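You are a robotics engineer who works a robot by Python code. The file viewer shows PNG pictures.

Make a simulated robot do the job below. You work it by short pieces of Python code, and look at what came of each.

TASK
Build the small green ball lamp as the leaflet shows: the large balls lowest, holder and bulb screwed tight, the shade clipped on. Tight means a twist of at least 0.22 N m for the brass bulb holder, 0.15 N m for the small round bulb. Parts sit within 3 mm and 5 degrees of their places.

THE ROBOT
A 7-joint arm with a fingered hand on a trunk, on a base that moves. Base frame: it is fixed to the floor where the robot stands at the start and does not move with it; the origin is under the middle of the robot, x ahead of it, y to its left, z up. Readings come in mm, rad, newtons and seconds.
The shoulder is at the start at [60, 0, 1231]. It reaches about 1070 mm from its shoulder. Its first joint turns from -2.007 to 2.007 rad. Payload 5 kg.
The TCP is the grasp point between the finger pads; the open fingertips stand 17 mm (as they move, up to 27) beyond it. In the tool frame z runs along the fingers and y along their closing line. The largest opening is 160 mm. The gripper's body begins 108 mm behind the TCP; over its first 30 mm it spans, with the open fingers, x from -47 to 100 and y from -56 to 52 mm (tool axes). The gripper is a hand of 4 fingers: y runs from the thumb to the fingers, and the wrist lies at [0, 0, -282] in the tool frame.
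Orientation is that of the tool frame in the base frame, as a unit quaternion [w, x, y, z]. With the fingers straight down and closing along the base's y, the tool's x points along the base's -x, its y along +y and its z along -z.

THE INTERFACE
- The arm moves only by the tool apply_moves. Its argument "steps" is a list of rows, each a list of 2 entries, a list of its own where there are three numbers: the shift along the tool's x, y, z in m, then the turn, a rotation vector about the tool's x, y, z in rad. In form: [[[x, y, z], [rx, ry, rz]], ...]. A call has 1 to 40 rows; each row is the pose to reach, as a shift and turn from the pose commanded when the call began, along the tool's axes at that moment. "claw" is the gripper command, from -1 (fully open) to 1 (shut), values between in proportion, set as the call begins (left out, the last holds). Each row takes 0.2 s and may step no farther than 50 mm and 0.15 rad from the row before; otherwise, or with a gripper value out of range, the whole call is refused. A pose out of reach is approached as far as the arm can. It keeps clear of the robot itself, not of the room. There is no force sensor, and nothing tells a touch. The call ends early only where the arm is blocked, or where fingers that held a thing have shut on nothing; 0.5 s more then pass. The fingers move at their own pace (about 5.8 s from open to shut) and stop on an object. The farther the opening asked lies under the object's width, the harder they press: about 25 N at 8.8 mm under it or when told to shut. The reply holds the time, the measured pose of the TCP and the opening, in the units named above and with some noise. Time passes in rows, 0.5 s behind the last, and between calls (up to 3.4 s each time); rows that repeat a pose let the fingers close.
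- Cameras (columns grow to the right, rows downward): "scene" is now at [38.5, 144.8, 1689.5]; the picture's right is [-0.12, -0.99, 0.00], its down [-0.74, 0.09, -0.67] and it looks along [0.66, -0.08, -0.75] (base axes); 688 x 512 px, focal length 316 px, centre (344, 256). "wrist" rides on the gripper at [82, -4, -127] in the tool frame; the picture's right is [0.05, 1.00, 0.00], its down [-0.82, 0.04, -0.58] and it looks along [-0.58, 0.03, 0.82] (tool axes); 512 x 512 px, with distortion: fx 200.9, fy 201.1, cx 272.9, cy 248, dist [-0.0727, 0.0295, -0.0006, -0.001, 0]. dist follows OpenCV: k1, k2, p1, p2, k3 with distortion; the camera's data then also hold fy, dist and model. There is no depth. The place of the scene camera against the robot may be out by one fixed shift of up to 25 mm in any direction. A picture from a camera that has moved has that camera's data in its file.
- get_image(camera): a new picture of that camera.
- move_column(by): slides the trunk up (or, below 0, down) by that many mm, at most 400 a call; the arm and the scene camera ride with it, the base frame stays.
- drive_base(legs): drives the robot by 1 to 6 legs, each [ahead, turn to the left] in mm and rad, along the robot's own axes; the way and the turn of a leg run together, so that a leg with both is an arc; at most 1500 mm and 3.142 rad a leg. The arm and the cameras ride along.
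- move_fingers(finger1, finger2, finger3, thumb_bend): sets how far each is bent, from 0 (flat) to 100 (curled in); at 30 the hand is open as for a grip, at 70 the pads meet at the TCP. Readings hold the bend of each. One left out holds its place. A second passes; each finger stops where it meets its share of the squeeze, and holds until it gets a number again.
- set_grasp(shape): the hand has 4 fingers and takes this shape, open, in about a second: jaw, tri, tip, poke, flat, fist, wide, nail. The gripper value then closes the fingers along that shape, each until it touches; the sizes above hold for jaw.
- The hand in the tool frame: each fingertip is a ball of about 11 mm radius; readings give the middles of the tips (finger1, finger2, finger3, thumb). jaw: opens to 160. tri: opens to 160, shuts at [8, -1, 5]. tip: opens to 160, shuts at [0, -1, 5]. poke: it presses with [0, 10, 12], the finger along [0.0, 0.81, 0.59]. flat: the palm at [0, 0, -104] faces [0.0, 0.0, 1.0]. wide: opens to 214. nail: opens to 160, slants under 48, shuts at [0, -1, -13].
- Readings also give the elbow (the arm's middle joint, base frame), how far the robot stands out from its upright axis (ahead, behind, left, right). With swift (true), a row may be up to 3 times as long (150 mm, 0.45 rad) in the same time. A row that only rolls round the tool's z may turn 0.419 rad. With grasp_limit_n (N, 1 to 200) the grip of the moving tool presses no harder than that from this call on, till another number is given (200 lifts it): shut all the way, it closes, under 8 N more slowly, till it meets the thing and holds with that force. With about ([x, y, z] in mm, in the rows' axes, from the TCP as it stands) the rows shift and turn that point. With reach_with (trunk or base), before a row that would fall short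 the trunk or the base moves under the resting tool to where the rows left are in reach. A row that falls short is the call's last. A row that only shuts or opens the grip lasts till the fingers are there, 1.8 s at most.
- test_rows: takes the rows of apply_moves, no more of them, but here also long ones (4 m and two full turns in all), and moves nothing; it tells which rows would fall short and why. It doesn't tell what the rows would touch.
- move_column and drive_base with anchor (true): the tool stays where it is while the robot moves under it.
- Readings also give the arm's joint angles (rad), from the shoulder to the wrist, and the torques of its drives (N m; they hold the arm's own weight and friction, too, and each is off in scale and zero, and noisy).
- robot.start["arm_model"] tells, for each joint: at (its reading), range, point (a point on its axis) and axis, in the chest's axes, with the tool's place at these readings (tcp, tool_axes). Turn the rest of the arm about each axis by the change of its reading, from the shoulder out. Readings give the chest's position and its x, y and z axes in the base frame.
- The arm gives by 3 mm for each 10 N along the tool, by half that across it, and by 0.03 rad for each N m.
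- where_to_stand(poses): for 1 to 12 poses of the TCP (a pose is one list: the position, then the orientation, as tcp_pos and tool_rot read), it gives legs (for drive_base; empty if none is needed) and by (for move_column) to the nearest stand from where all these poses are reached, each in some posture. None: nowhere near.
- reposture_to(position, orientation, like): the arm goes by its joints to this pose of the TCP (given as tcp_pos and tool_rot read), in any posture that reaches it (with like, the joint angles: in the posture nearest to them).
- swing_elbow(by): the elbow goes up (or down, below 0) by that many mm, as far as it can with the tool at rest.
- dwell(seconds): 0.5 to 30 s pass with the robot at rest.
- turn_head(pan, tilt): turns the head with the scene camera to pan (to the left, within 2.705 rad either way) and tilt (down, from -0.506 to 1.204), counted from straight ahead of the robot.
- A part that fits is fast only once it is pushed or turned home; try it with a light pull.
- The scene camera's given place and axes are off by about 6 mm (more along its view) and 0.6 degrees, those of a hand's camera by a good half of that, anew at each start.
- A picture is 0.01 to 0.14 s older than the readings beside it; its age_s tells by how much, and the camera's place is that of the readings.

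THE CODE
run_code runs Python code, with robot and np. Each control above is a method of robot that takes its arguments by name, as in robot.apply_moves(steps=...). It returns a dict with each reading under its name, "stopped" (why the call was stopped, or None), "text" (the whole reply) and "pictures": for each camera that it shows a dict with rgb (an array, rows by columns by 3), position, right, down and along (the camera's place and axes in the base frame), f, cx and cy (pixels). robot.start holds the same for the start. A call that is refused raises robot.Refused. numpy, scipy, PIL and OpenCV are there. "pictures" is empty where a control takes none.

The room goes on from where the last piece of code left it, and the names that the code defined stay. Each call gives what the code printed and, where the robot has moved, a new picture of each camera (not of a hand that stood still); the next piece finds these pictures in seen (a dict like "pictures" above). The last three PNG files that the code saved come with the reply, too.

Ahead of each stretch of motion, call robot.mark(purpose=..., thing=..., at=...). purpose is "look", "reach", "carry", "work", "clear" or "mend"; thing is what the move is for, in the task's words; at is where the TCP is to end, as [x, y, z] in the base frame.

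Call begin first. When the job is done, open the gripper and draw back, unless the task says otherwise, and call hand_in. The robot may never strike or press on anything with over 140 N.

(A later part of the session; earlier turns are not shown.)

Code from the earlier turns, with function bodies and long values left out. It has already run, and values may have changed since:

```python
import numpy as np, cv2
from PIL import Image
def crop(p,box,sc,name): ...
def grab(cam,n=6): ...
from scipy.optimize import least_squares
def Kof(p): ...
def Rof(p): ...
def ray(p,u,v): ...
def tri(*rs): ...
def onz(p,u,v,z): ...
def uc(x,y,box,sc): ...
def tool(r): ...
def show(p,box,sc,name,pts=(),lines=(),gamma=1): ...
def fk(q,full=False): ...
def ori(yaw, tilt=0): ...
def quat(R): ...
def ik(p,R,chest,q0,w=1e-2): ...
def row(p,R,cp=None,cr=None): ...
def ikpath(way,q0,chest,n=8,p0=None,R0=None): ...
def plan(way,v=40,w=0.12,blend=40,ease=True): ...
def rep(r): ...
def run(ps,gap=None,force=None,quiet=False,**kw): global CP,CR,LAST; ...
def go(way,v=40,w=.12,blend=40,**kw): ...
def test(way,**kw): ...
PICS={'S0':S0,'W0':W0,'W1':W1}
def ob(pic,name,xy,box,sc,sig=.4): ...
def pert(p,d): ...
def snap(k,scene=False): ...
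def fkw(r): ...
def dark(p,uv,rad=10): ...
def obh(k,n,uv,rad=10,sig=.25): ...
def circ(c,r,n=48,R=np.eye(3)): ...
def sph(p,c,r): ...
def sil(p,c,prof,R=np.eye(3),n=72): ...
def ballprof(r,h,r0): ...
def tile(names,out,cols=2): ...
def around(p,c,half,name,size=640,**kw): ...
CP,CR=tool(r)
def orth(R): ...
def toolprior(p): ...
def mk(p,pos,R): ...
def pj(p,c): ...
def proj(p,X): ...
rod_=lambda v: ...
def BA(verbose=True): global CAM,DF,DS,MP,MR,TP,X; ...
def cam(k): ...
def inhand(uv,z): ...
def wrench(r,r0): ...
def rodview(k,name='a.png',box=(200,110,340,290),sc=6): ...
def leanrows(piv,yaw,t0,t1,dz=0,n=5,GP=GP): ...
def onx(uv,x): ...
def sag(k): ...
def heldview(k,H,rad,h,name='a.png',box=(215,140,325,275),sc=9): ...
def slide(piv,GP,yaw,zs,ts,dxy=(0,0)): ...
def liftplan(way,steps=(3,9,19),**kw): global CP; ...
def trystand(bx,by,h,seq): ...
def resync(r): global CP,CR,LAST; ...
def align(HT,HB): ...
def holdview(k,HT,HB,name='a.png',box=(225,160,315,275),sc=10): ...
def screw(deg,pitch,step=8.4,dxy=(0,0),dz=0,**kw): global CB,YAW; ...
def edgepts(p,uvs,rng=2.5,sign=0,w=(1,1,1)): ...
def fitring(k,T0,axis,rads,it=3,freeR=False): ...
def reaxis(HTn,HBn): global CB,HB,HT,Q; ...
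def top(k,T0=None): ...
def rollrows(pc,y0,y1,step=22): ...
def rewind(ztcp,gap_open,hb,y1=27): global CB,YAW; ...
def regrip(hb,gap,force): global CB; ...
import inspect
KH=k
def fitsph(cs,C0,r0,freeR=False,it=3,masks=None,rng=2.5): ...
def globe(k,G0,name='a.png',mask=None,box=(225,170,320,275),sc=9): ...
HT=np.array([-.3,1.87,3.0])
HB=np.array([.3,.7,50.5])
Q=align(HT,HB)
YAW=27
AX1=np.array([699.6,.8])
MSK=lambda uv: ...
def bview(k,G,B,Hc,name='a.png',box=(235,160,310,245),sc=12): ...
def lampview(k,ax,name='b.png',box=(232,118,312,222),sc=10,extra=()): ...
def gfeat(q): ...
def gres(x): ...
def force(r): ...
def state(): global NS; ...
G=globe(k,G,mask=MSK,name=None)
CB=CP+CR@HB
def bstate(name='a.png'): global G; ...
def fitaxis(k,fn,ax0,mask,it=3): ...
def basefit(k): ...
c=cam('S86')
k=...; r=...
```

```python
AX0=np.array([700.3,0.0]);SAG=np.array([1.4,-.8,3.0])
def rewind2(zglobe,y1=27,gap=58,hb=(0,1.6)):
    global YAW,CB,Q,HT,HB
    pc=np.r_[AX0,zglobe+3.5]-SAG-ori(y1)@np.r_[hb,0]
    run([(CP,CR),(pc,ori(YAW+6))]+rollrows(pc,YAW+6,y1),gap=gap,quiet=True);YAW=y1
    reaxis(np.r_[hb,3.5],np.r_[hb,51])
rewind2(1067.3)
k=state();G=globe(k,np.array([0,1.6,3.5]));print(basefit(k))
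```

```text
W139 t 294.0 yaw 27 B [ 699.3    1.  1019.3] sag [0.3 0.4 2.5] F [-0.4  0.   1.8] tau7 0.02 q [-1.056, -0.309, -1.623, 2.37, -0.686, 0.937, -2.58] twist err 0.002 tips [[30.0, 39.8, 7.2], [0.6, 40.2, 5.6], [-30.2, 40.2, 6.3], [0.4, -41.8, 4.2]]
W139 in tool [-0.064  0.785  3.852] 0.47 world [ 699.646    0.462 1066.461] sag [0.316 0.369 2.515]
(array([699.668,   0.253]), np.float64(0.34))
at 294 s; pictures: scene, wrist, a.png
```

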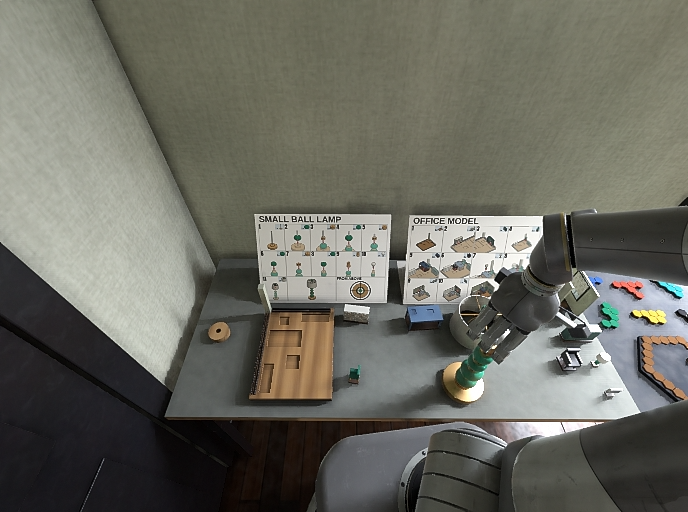

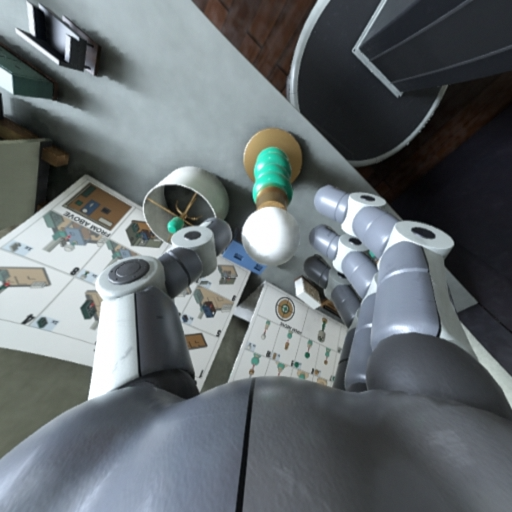

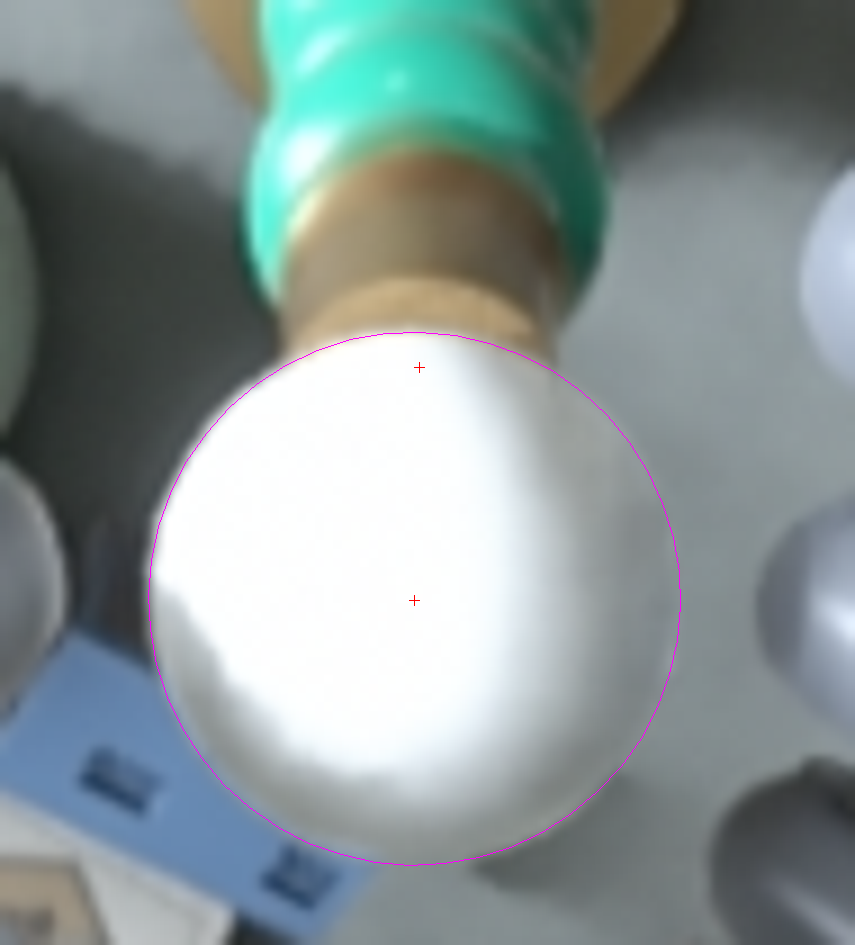

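```python
def regrip2(G,f=8):
    global CB
    pc=CP+CR@np.r_[G[:2]-HT[:2],0]
    run([(pc,CR)]*5,gap=12,force=f,quiet=True);CB=CP+CR@HB
def stroke(n=6,seg=52,thr=.135,dz0=-.5):
    for i in range(n):
        r=screw(seg,2.8,dz=dz0 if i==0 else 0);tp,tR=tool(r)
        print(r['t'],YAW,'q7',r['joint angles'][6],'tau7',r['joint torques'][6],'F',force(r).round(1),'sag',(tp-CP).round(1),'z',tp[2],r['fingertips'][1],r['fingertips'][3])
        if r['joint torques'][6]>thr: return True
        if r['joint angles'][6]+np.radians(seg)>2.95: break
    return False
regrip2(G);seated=stroke();k=bstate();print(basefit(k),seated)
```

```text
298.1 -25 q7 -1.937 tau7 0.07 F [-2.5 -0.2  0.7] sag [ 0.9 -0.9  3.6] z 1070.5 [0.7, 33.2, 7.3] [0.1, -31.0, 4.4]
299.8 -77 q7 -1.056 tau7 0.07 F [-3.4  1.   2.6] sag [0.6 0.7 3.6] z 1070.1 [0.7, 33.2, 7.3] [0.1, -31.0, 4.4]
301.5 -129 q7 -0.169 tau7 0.07 F [-0.9  2.7  2.8] sag [0.3 0.4 2.3] z 1068.4 [0.7, 33.2, 7.3] [0.1, -31.0, 4.4]
303.2 -181 q7 0.744 tau7 0.01 F [0.8 0.2 1. ] sag [ 1.2 -0.7  2.1] z 1067.8 [0.7, 33.2, 7.3] [0.1, -31.0, 4.4]
304.9 -233 q7 1.665 tau7 0.02 F [0.4 0.7 0.9] sag [1.8 0.6 3.3] z 1068.6 [0.7, 33.2, 7.3] [0.1, -31.0, 4.4]
306.6 -285 q7 2.569 tau7 0.06 F [ 0.7 -2.6  1.4] sag [1.4 0.6 3.1] z 1068.0 [0.7, 33.2, 7.3] [0.1, -31.0, 4.4]
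W140 t 306.6 yaw -285 B [ 700.3   -0.4 1016.8] sag [ 1.  -0.6  2.9] F [ 0.7 -2.6  1.4] tau7 0.06 q [-1.515, -0.079, -2.168, 2.367, -0.325, 0.857, 2.569] twist err -0.005 tips [[29.9, 23.0, 5.1], [0.7, 33.2, 7.3], [-31.0, 23.2, 5.7], [0.1, -31.0, 4.4]]
W140 in tool [0.394 2.791 3.3  ] 0.64 world [ 699.106   -0.521 1064.487] sag [ 1.035 -0.566  2.908]
stem end [ 700.266   -0.449 1016.785]
(array([699.565,   0.274]), np.float64(0.69)) False
at 307 s; pictures: scene, wrist, a.png
```

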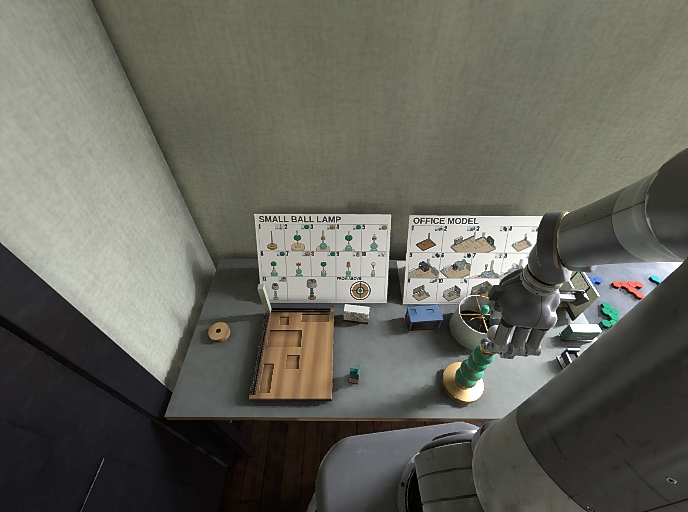

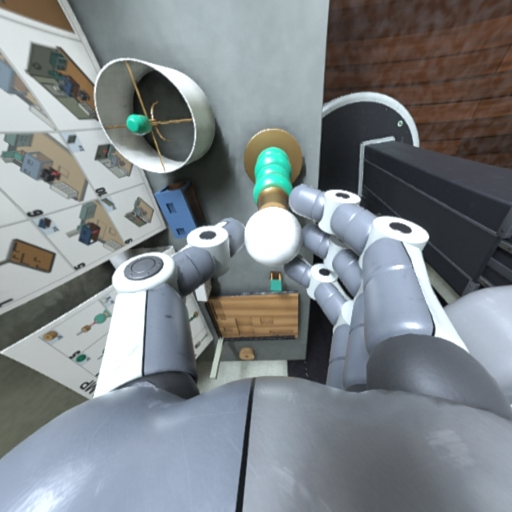

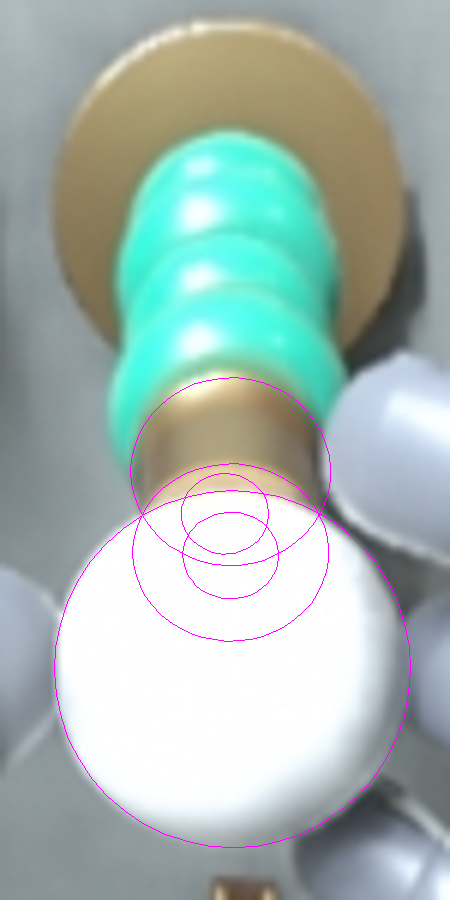

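```python
AX0=np.array([700.1,0.0]);SAG=np.array([.8,-.1,2.8])
rewind2(1064.2,y1=30,hb=(0,2.0))
k=state();G=globe(k,np.array([0,1.6,3.5]),name=None);print(basefit(k))
assert np.abs(G-HT).max()<2.5
regrip2(G);seated=stroke(seg=54);k=bstate();print(basefit(k),seated)
```

```text
W141 t 311.4 yaw 30 B [ 700.1    1.3 1015.9] sag [0.9 1.5 2. ] F [-0.3 -0.   1.7] tau7 0.02 q [-1.094, -0.283, -1.669, 2.372, -0.653, 0.913, -2.653] twist err 0.003 tips [[29.5, 39.1, 5.5], [-0.4, 39.8, 6.2], [-30.2, 40.0, 6.8], [0.0, -42.2, 4.4]]
W141 in tool [0.923 0.749 2.752] 0.37 world [ 700.007    0.052 1064.15 ] sag [0.884 1.515 2.001]
(array([700.564,   0.069]), np.float64(0.35))
314.6 -24 q7 -1.915 tau7 0.03 F [-3.6  0.3  2.1] sag [0.4 0.4 3.7] z 1067.7 [-0.2, 34.1, 6.9] [0.2, -30.9, 4.4]
316.4 -78 q7 -1.033 tau7 0.02 F [-3.9  2.5  3.6] sag [0.8 1.6 2.3] z 1065.9 [0.1, 33.7, 6.7] [0.2, -30.9, 4.4]
318.2 -132 q7 -0.091 tau7 0.04 F [-3.4  4.1  4.8] sag [-0.   1.7  3.5] z 1066.6 [0.1, 33.7, 6.7] [0.2, -30.9, 4.4]
320.0 -186 q7 0.838 tau7 0.05 F [-0.2  4.1  1.8] sag [-0.   1.3  2.8] z 1065.5 [0.1, 33.7, 6.7] [0.2, -30.9, 4.0]
321.7 -240 q7 1.782 tau7 0.03 F [-0.4  4.5  3.3] sag [1.7 1.6 3.7] z 1066.0 [0.1, 33.7, 6.7] [0.1, -30.2, 5.5]
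323.5 -294 q7 2.728 tau7 0.02 F [1.6 1.8 1.2] sag [3.1 0.6 2.4] z 1064.3 [0.4, 34.1, 7.8] [-0.1, -29.8, 5.2]
W142 t 323.5 yaw -294 B [ 702.5   -1.2 1013.1] sag [3.1 0.5 2.3] F [1.6 1.8 1.2] tau7 0.02 q [-1.576, -0.084, -2.234, 2.37, -0.316, 0.834, 2.728] twist err -0.005 tips [[29.0, 23.6, 5.6], [0.4, 34.1, 7.8], [-29.9, 23.7, 5.4], [-0.1, -29.8, 5.2]]
W142 in tool [-4.881  2.614 11.641] 0.76 world [ 703.697    3.667 1052.465] sag [3.052 0.454 2.253]
stem end [ 702.48    -1.215 1013.12 ]
(array([700.733,  -0.358]), np.float64(0.56)) False
at 323 s; pictures: scene, wrist, a.png
```

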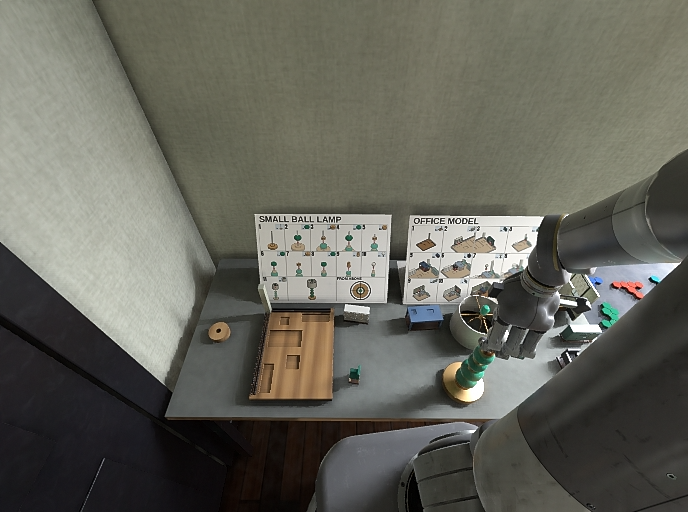

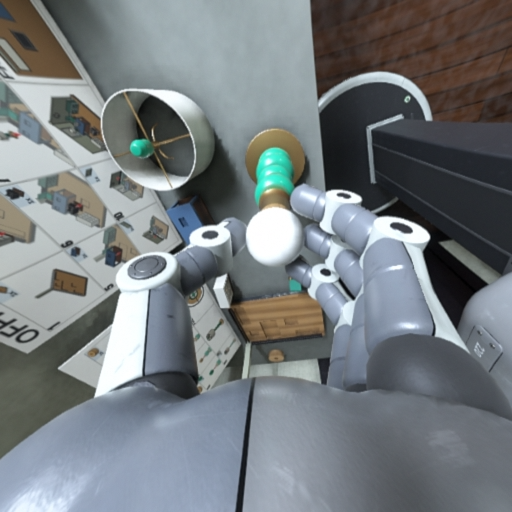

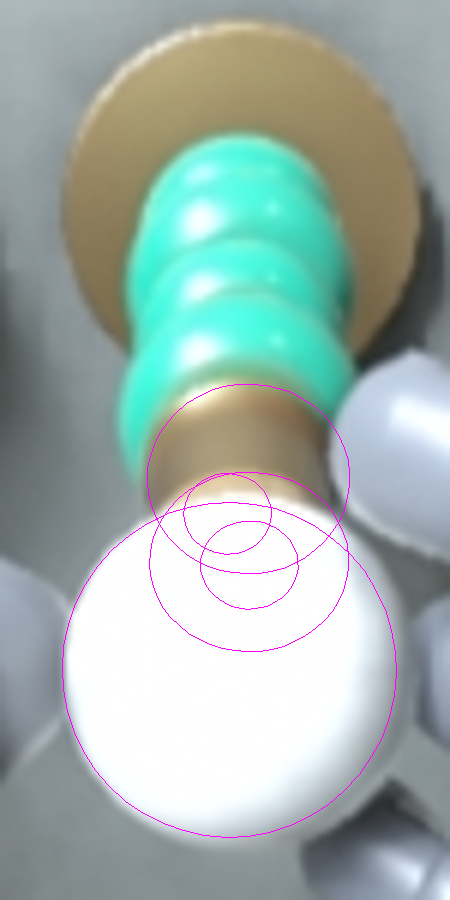

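```python
AX0=np.array([699.8,0.1]);SAG=np.array([.8,-.1,2.8])
rewind2(1061.7,y1=30,hb=(0,2.9))
k=state();G=globe(k,np.array([0,2.0,3.5]),name='b.png');print(basefit(k))
assert np.abs(G-HT).max()<3
regrip2(HT);seated=stroke(n=8,seg=41);k=state();print(basefit(k),seated)
```

```text
W143 t 328.4 yaw 30 B [ 700.5   -1.1 1014.5] sag [ 1.4 -1.2  3.1] F [ 0.1 -0.5 -1.2] tau7 0.07 q [-1.112, -0.319, -1.681, 2.368, -0.698, 0.922, -2.615] twist err -0.001 tips [[29.7, 38.5, 6.5], [0.0, 39.5, 6.5], [-29.5, 39.0, 6.2], [0.4, -42.1, 4.0]]
W143 in tool [0.228 3.486 3.026] 0.29 world [ 699.947   -0.619 1062.478] sag [ 1.433 -1.21   3.111]
(array([700.598,  -0.359]), np.float64(0.47))
331.5 -11 q7 -2.115 tau7 0.03 F [-1.2 -0.6  2.5] sag [ 0.8 -0.9  3.1] z 1064.7 [-0.2, 33.7, 7.4] [0.3, -29.2, 3.6]
332.9 -52 q7 -1.468 tau7 0.05 F [ 1.6 -1.8  0.3] sag [1.4 0.7 3.1] z 1064.4 [-0.2, 33.7, 7.4] [0.3, -29.2, 3.6]
334.3 -93 q7 -0.78 tau7 0.18 F [-0.  -0.7 -0.5] sag [2.  0.4 3.1] z 1064.0 [-0.2, 33.7, 7.4] [0.3, -29.2, 3.6]
W144 t 334.3 yaw -93 B [ 700.2   -0.6 1013. ] sag [ 1.1 -0.7  3.1] F [-0.  -0.7 -0.5] tau7 0.18 q [-1.421, -0.082, -2.084, 2.384, -0.326, 0.834, -0.78] twist err -0.002 tips [[29.9, 23.2, 6.5], [-0.2, 33.7, 7.4], [-29.3, 21.7, 6.2], [0.3, -29.2, 3.6]]
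(array([701.582,  -0.884]), np.float64(0.6)) True
at 334 s; pictures: scene, wrist, b.png
```

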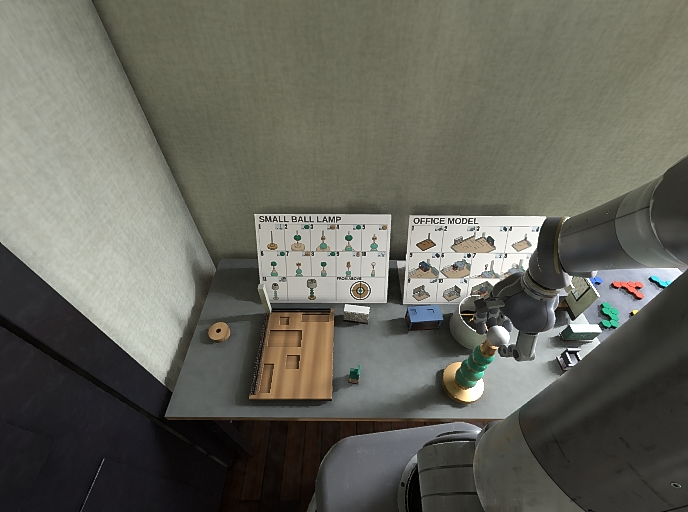

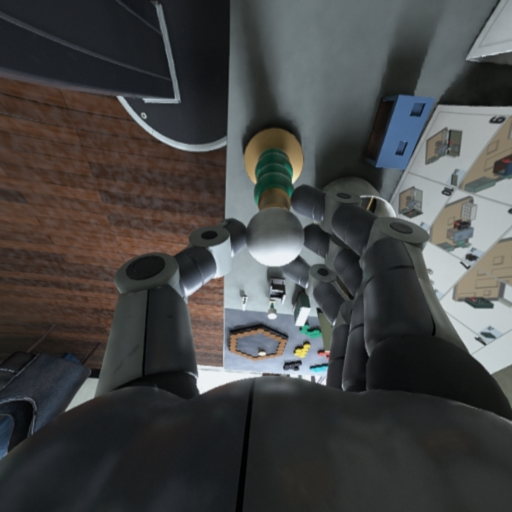

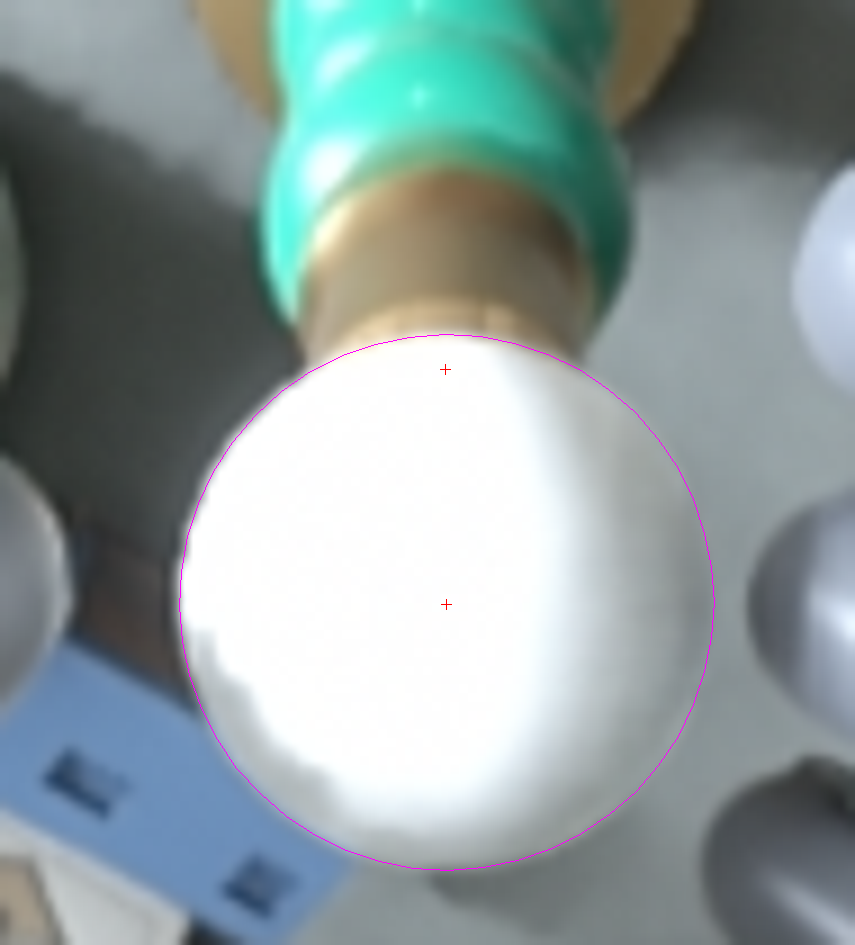

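```python
r=screw(12,1.0,step=3,dz=-.8,force=13);k=state()
if r['joint torques'][6]<.29:
    r=screw(10,1.0,step=3.4,dz=-.3);k=state()
```

```text
W145 t 335.3 yaw -105 B [ 700.3    0.5 1012.1] sag [1.  0.4 2.9] F [-1.3 -1.6  1.3] tau7 0.29 q [-1.426, -0.077, -2.089, 2.388, -0.318, 0.829, -0.585] twist err 0.008 tips [[29.8, 20.0, 4.9], [-0.2, 33.7, 7.4], [-29.6, 19.5, 5.4], [0.2, -29.7, 3.8]]
at 335 s; pictures: scene, wrist
```

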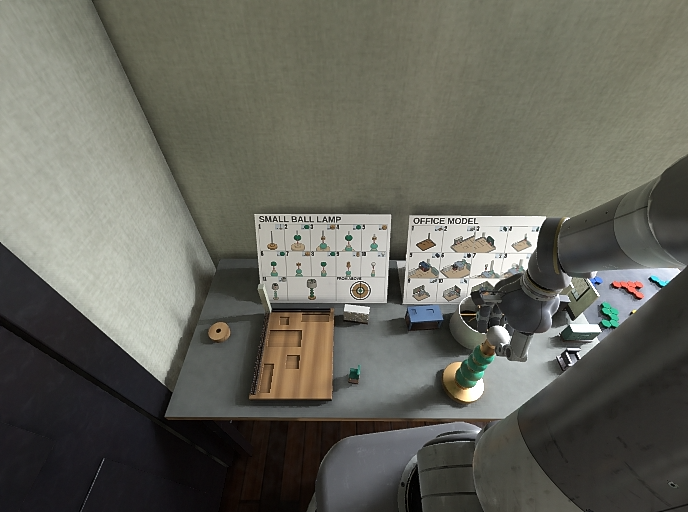

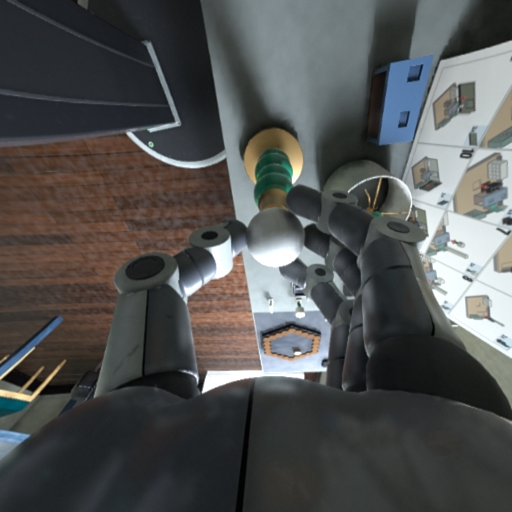

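```python
r=screw(4,1.0,step=2);k=state()
# shade views gathered on the way
SH=np.array([857.2,-104.3,870.])
ims=[]
for kk in ['W129','W130','W131','W140','W142','W138','W133','W139']:
    c=cam(kk);around(c,SH,70,'t.png',size=450);ims.append(np.array(Image.open('t.png')))
Image.fromarray(np.vstack([np.hstack(ims[:4]),np.hstack(ims[4:])])).save('a.png')
import os;os.remove('t.png')
```

```text
W146 t 336.0 yaw -109 B [ 699.1   -0.2 1012.2] sag [ 0.1 -0.3  3.1] F [-1.  -0.4  1. ] tau7 0.31 q [-1.431, -0.082, -2.093, 2.386, -0.326, 0.834, -0.508] twist err 0.005 tips [[30.5, 19.4, 4.7], [-0.2, 33.7, 7.4], [-29.6, 19.5, 5.4], [0.8, -29.1, 2.9]]
at 336 s; pictures: scene, wrist, a.png
```

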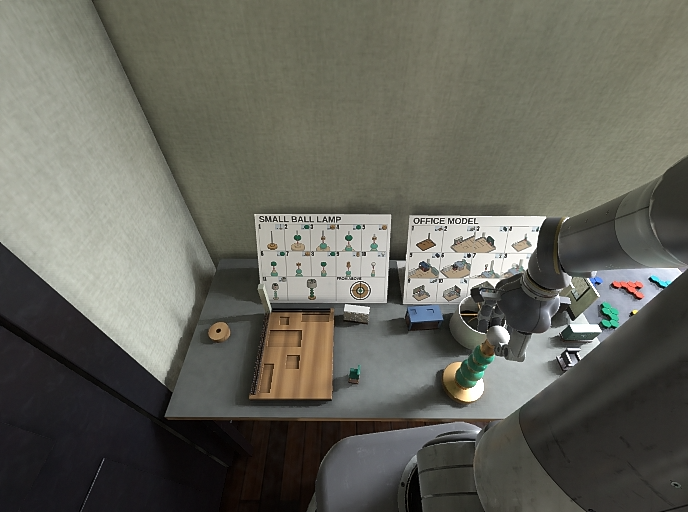

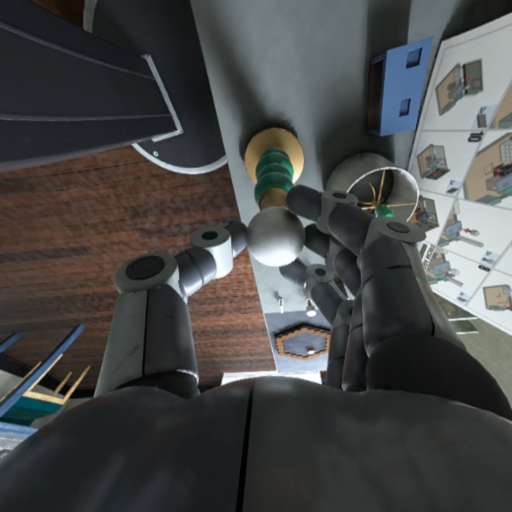

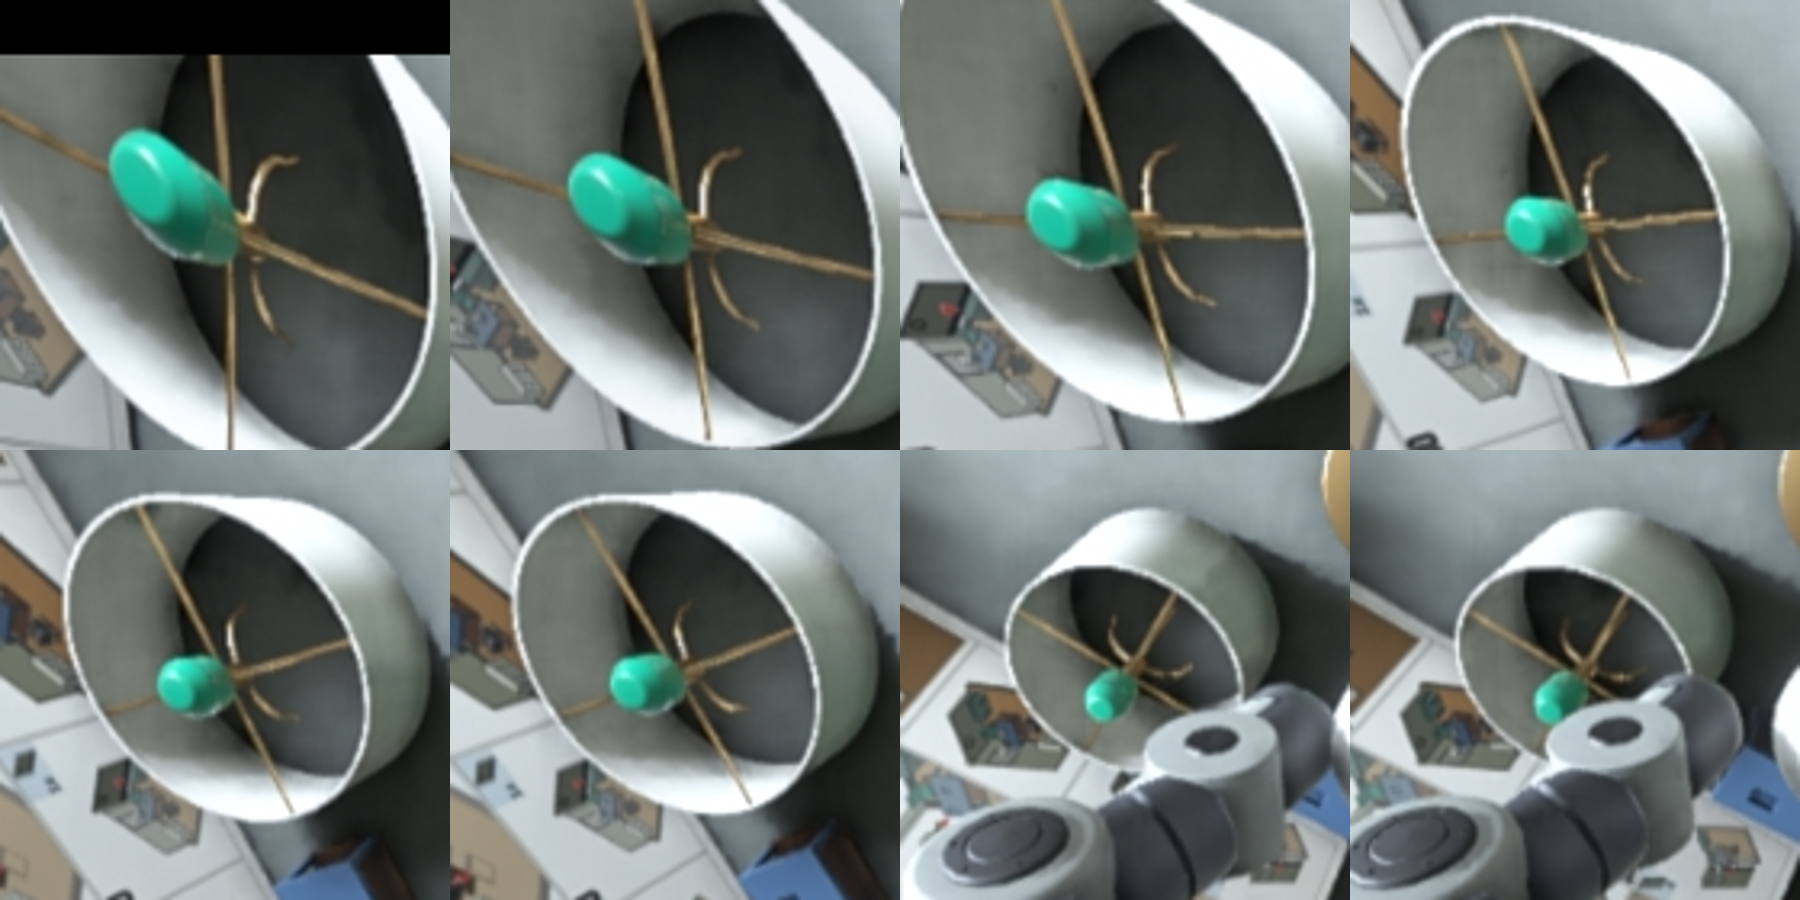

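```python
for kk,nm in [(KH,'a.png'),('W133','b.png')]:
    c=cam(kk);print(kk,around(c,SH,90 if kk==KH else 45,nm,size=1080,gamma=.8))
c=cam('S84');print(around(c,SH,36,'c.png',size=1080,gamma=.8))
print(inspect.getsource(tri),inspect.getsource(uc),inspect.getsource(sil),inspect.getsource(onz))
```

```text
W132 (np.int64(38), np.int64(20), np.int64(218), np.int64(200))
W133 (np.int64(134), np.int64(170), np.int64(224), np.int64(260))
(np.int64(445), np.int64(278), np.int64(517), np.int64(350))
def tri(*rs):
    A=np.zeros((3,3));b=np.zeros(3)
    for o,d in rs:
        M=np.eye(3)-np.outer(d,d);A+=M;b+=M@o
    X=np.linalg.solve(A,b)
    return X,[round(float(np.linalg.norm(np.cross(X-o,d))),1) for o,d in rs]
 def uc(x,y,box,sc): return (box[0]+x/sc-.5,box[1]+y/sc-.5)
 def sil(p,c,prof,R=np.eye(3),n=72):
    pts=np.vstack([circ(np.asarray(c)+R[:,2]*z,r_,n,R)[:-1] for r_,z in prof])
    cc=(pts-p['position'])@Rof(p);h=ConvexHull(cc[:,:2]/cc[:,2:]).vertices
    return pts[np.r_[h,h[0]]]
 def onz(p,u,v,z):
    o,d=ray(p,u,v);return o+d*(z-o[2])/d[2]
at 336 s; pictures: a.png, b.png, c.png
```

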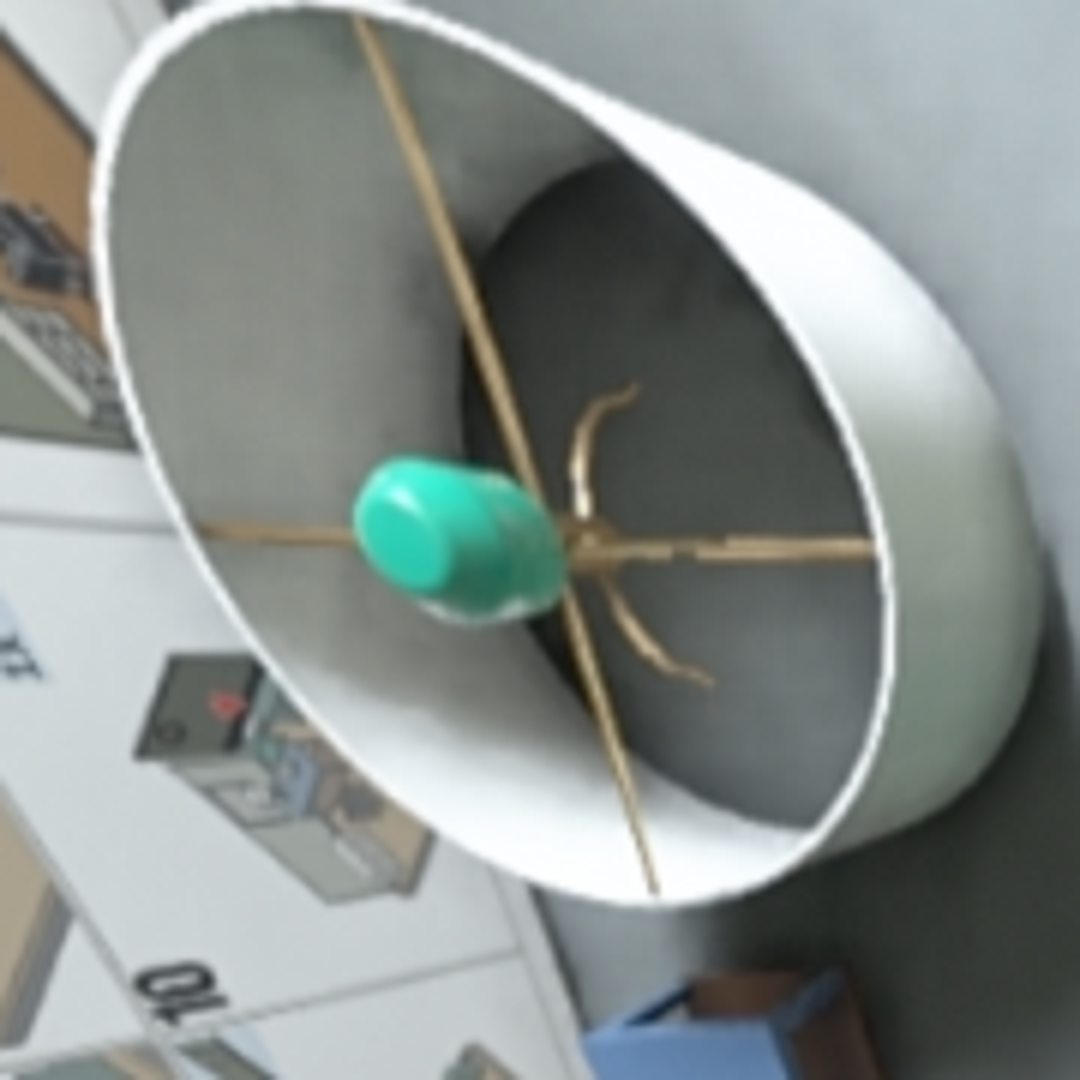

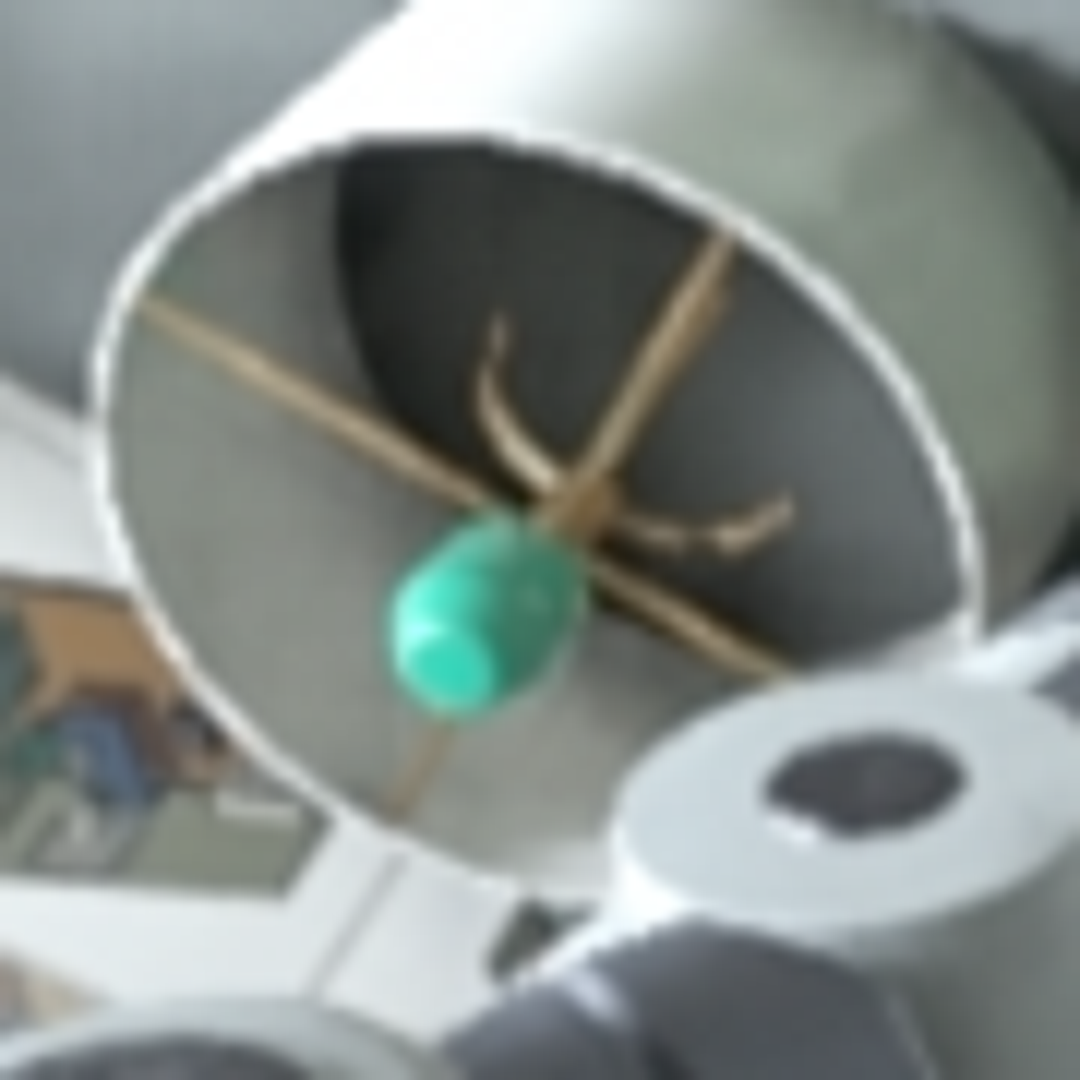

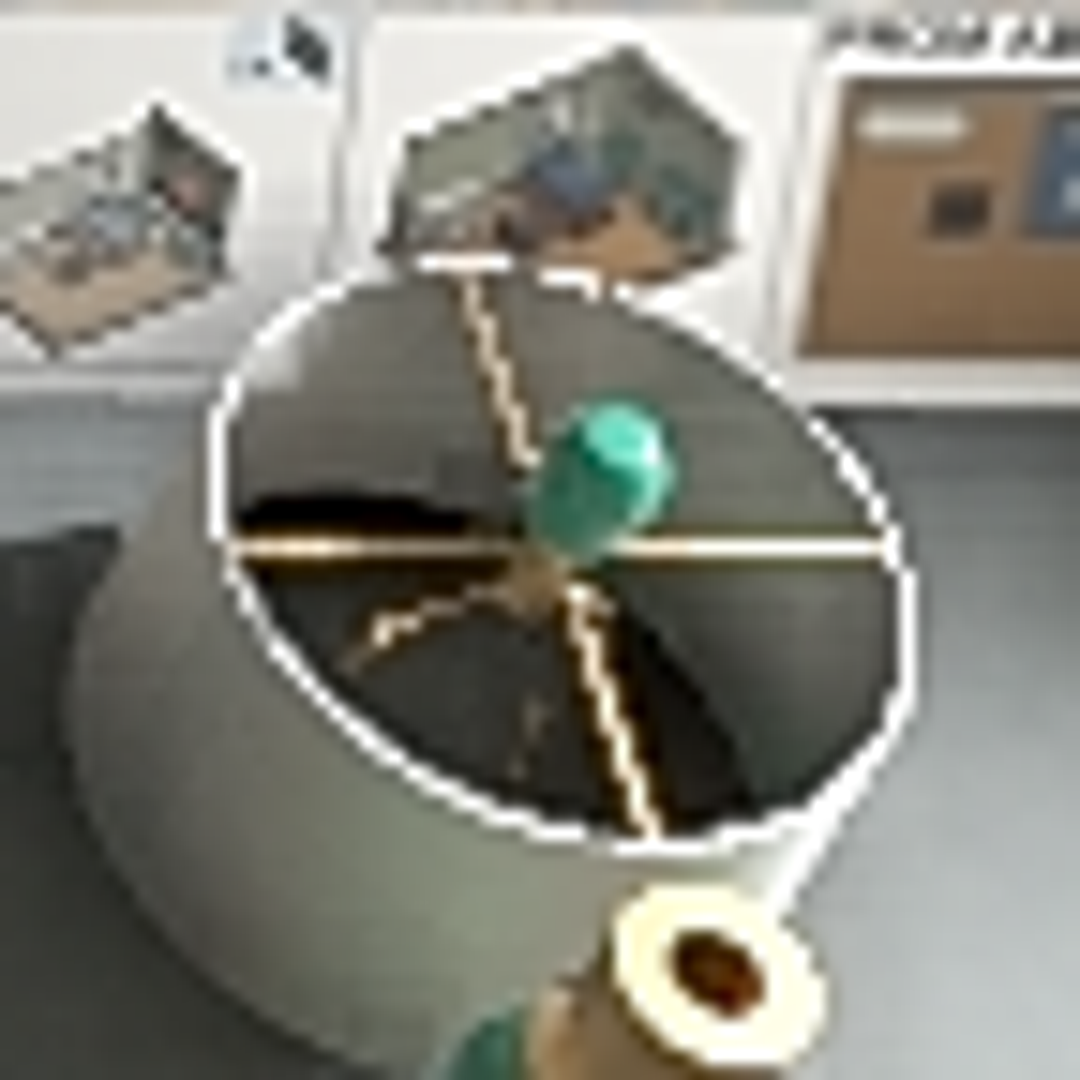

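```python
c1,c2,c3=cam(KH),cam('W133'),cam('S84')
u1=lambda x,y:uc(x,y,(38,20),6);u2=lambda x,y:uc(x,y,(134,170),12);u3=lambda x,y:uc(x,y,(445,278),15)
F_={'top':((398,540),(455,673),(625,432)),'cross':((548,546),(545,533),(555,546)),'e1':((360,15),(135,295),(895,546)),'e3':((195,529),(392,825),(462,272)),'e2':((884,549),(735,228),(657,840)),'p1':((636,387),(500,315),None),'p2':((713,685),(790,500),(345,665)),'hub':((590,545),(585,510),(530,590))}
SP={}
for n,(a,b,c_) in F_.items():
    rs=[ray(c1,*u1(*a)),ray(c2,*u2(*b))];X2=tri(*rs)
    if c_: rs.append(ray(c3,*u3(*c_)))
    SP[n]=X2[0];print(n,X2,tri(*rs))
```

```text
top (array([ 861.014, -104.751,  904.625]), [0.4, 0.4]) (array([ 854.151, -103.487,  914.682]), [0.7, 0.9, 1.0])
cross (array([ 849.503, -103.067,  880.854]), [0.7, 0.7]) (array([ 854.422, -104.037,  873.611]), [0.7, 1.0, 0.5])
e1 (array([ 841.98 , -166.017,  877.791]), [0.2, 0.2]) (array([ 839.968, -164.809,  881.819]), [0.2, 0.6, 0.8])
e3 (array([ 921.03 , -113.765,  871.738]), [0.2, 0.2]) (array([ 919.591, -113.512,  873.502]), [0.2, 0.2, 0.1])
e2 (array([788.339, -92.913, 881.466]), [0.8, 0.8]) (array([789.941, -93.24 , 877.603]), [0.8, 0.9, 0.1])
p1 (array([ 850.16 , -130.823,  825.044]), [0.3, 0.3]) (array([ 850.16 , -130.823,  825.044]), [0.3, 0.3])
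p2 (array([852.273, -76.295, 837.37 ]), [0.5, 0.5]) (array([858.567, -76.628, 826.932]), [0.8, 1.0, 0.7])
hub (array([ 855.504, -103.13 ,  859.174]), [0.7, 0.7]) (array([ 853.996, -102.833,  860.734]), [0.5, 1.0, 1.0])
at 336 s; pictures: none, as the robot has not moved
```

```python
def fitshade(cs,x0,it=4):
    x=np.array(x0,float)
    for _ in range(it):
        Es=[edgepts(c,proj(c,circ(x[:3],x[3],90)[:-1]),1.5) for c in cs]
        o=least_squares(lambda y:np.concatenate([((proj(c,circ(y[:3],y[3],90)[:-1])-E_[:,:2])*E_[:,2:4]).sum(1)*np.minimum(E_[:,4]/3,1) for c,E_ in zip(cs,Es)]),x,loss='soft_l1',f_scale=.3);x=o.x
    return x,np.std(o.fun)
print(fitshade([c1,c3,cam('S81'),cam('W140'),cam('W85'),cam('W138')],[855,-103.7,877,66]))
ax=np.array([855.,-103.8]);vert=(np.r_[ax,0],np.array([0,0,1.]))
for n in ['top','cross','hub']:
    print(n,[tri(vert,ray(c,*u(*F_[n][i])))for i,(c,u) in enumerate([(c1,u1),(c2,u2),(c3,u3)])])
FPROF=[(6,880),(9.5,883),(12,893),(12,900),(9.5,911),(6.5,913.5)]
a0=np.radians(-9);
def prong(a): return np.array([[ax[0]+r_*np.cos(a),ax[1]+r_*np.sin(a),z] for r_,z in [(5,860),(12,857.5),(18,852),(22,845),(23.5,838),(24,832),(27,826)]])
for c,nm,h in [(c1,'a.png',45),(c3,'b.png',22)]:
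    around(c,np.r_[ax,870],h,nm,size=1000,gamma=.8,lines=[sil(c,np.r_[ax,0],FPROF),circ(np.r_[ax,913.5],6.5),circ(np.r_[ax,877],66.5),circ(np.r_[ax,781],73),circ(np.r_[ax,862],6)]+[prong(a0+i*np.pi/2) for i in range(4)])
around(c1,np.r_[ax,860],100,'c.png',size=1000,lines=[circ(np.r_[ax,877],66.5),circ(np.r_[ax,781],75)])
```

```text
(array([ 854.451, -102.912,  878.762,   64.717]), np.float64(0.5387993801547437))
top [(array([ 854.979, -103.958,  912.556]), [0.2, 0.2]), (array([ 855.11 , -103.388,  912.762]), [0.4, 0.4]), (array([ 854.928, -103.864,  915.198]), [0.1, 0.1])]
cross [(array([ 855.027, -103.594,  872.927]), [0.2, 0.2]), (array([ 854.836, -104.394,  872.021]), [0.6, 0.6]), (array([ 854.903, -103.887,  873.955]), [0.1, 0.1])]
hub [(array([ 855.019, -103.658,  858.863]), [0.1, 0.1]), (array([ 855.163, -103.185,  860.469]), [0.6, 0.6]), (array([ 854.777, -104.   ,  857.612]), [0.3, 0.3])]
at 336 s; pictures: a.png, b.png, c.png
```

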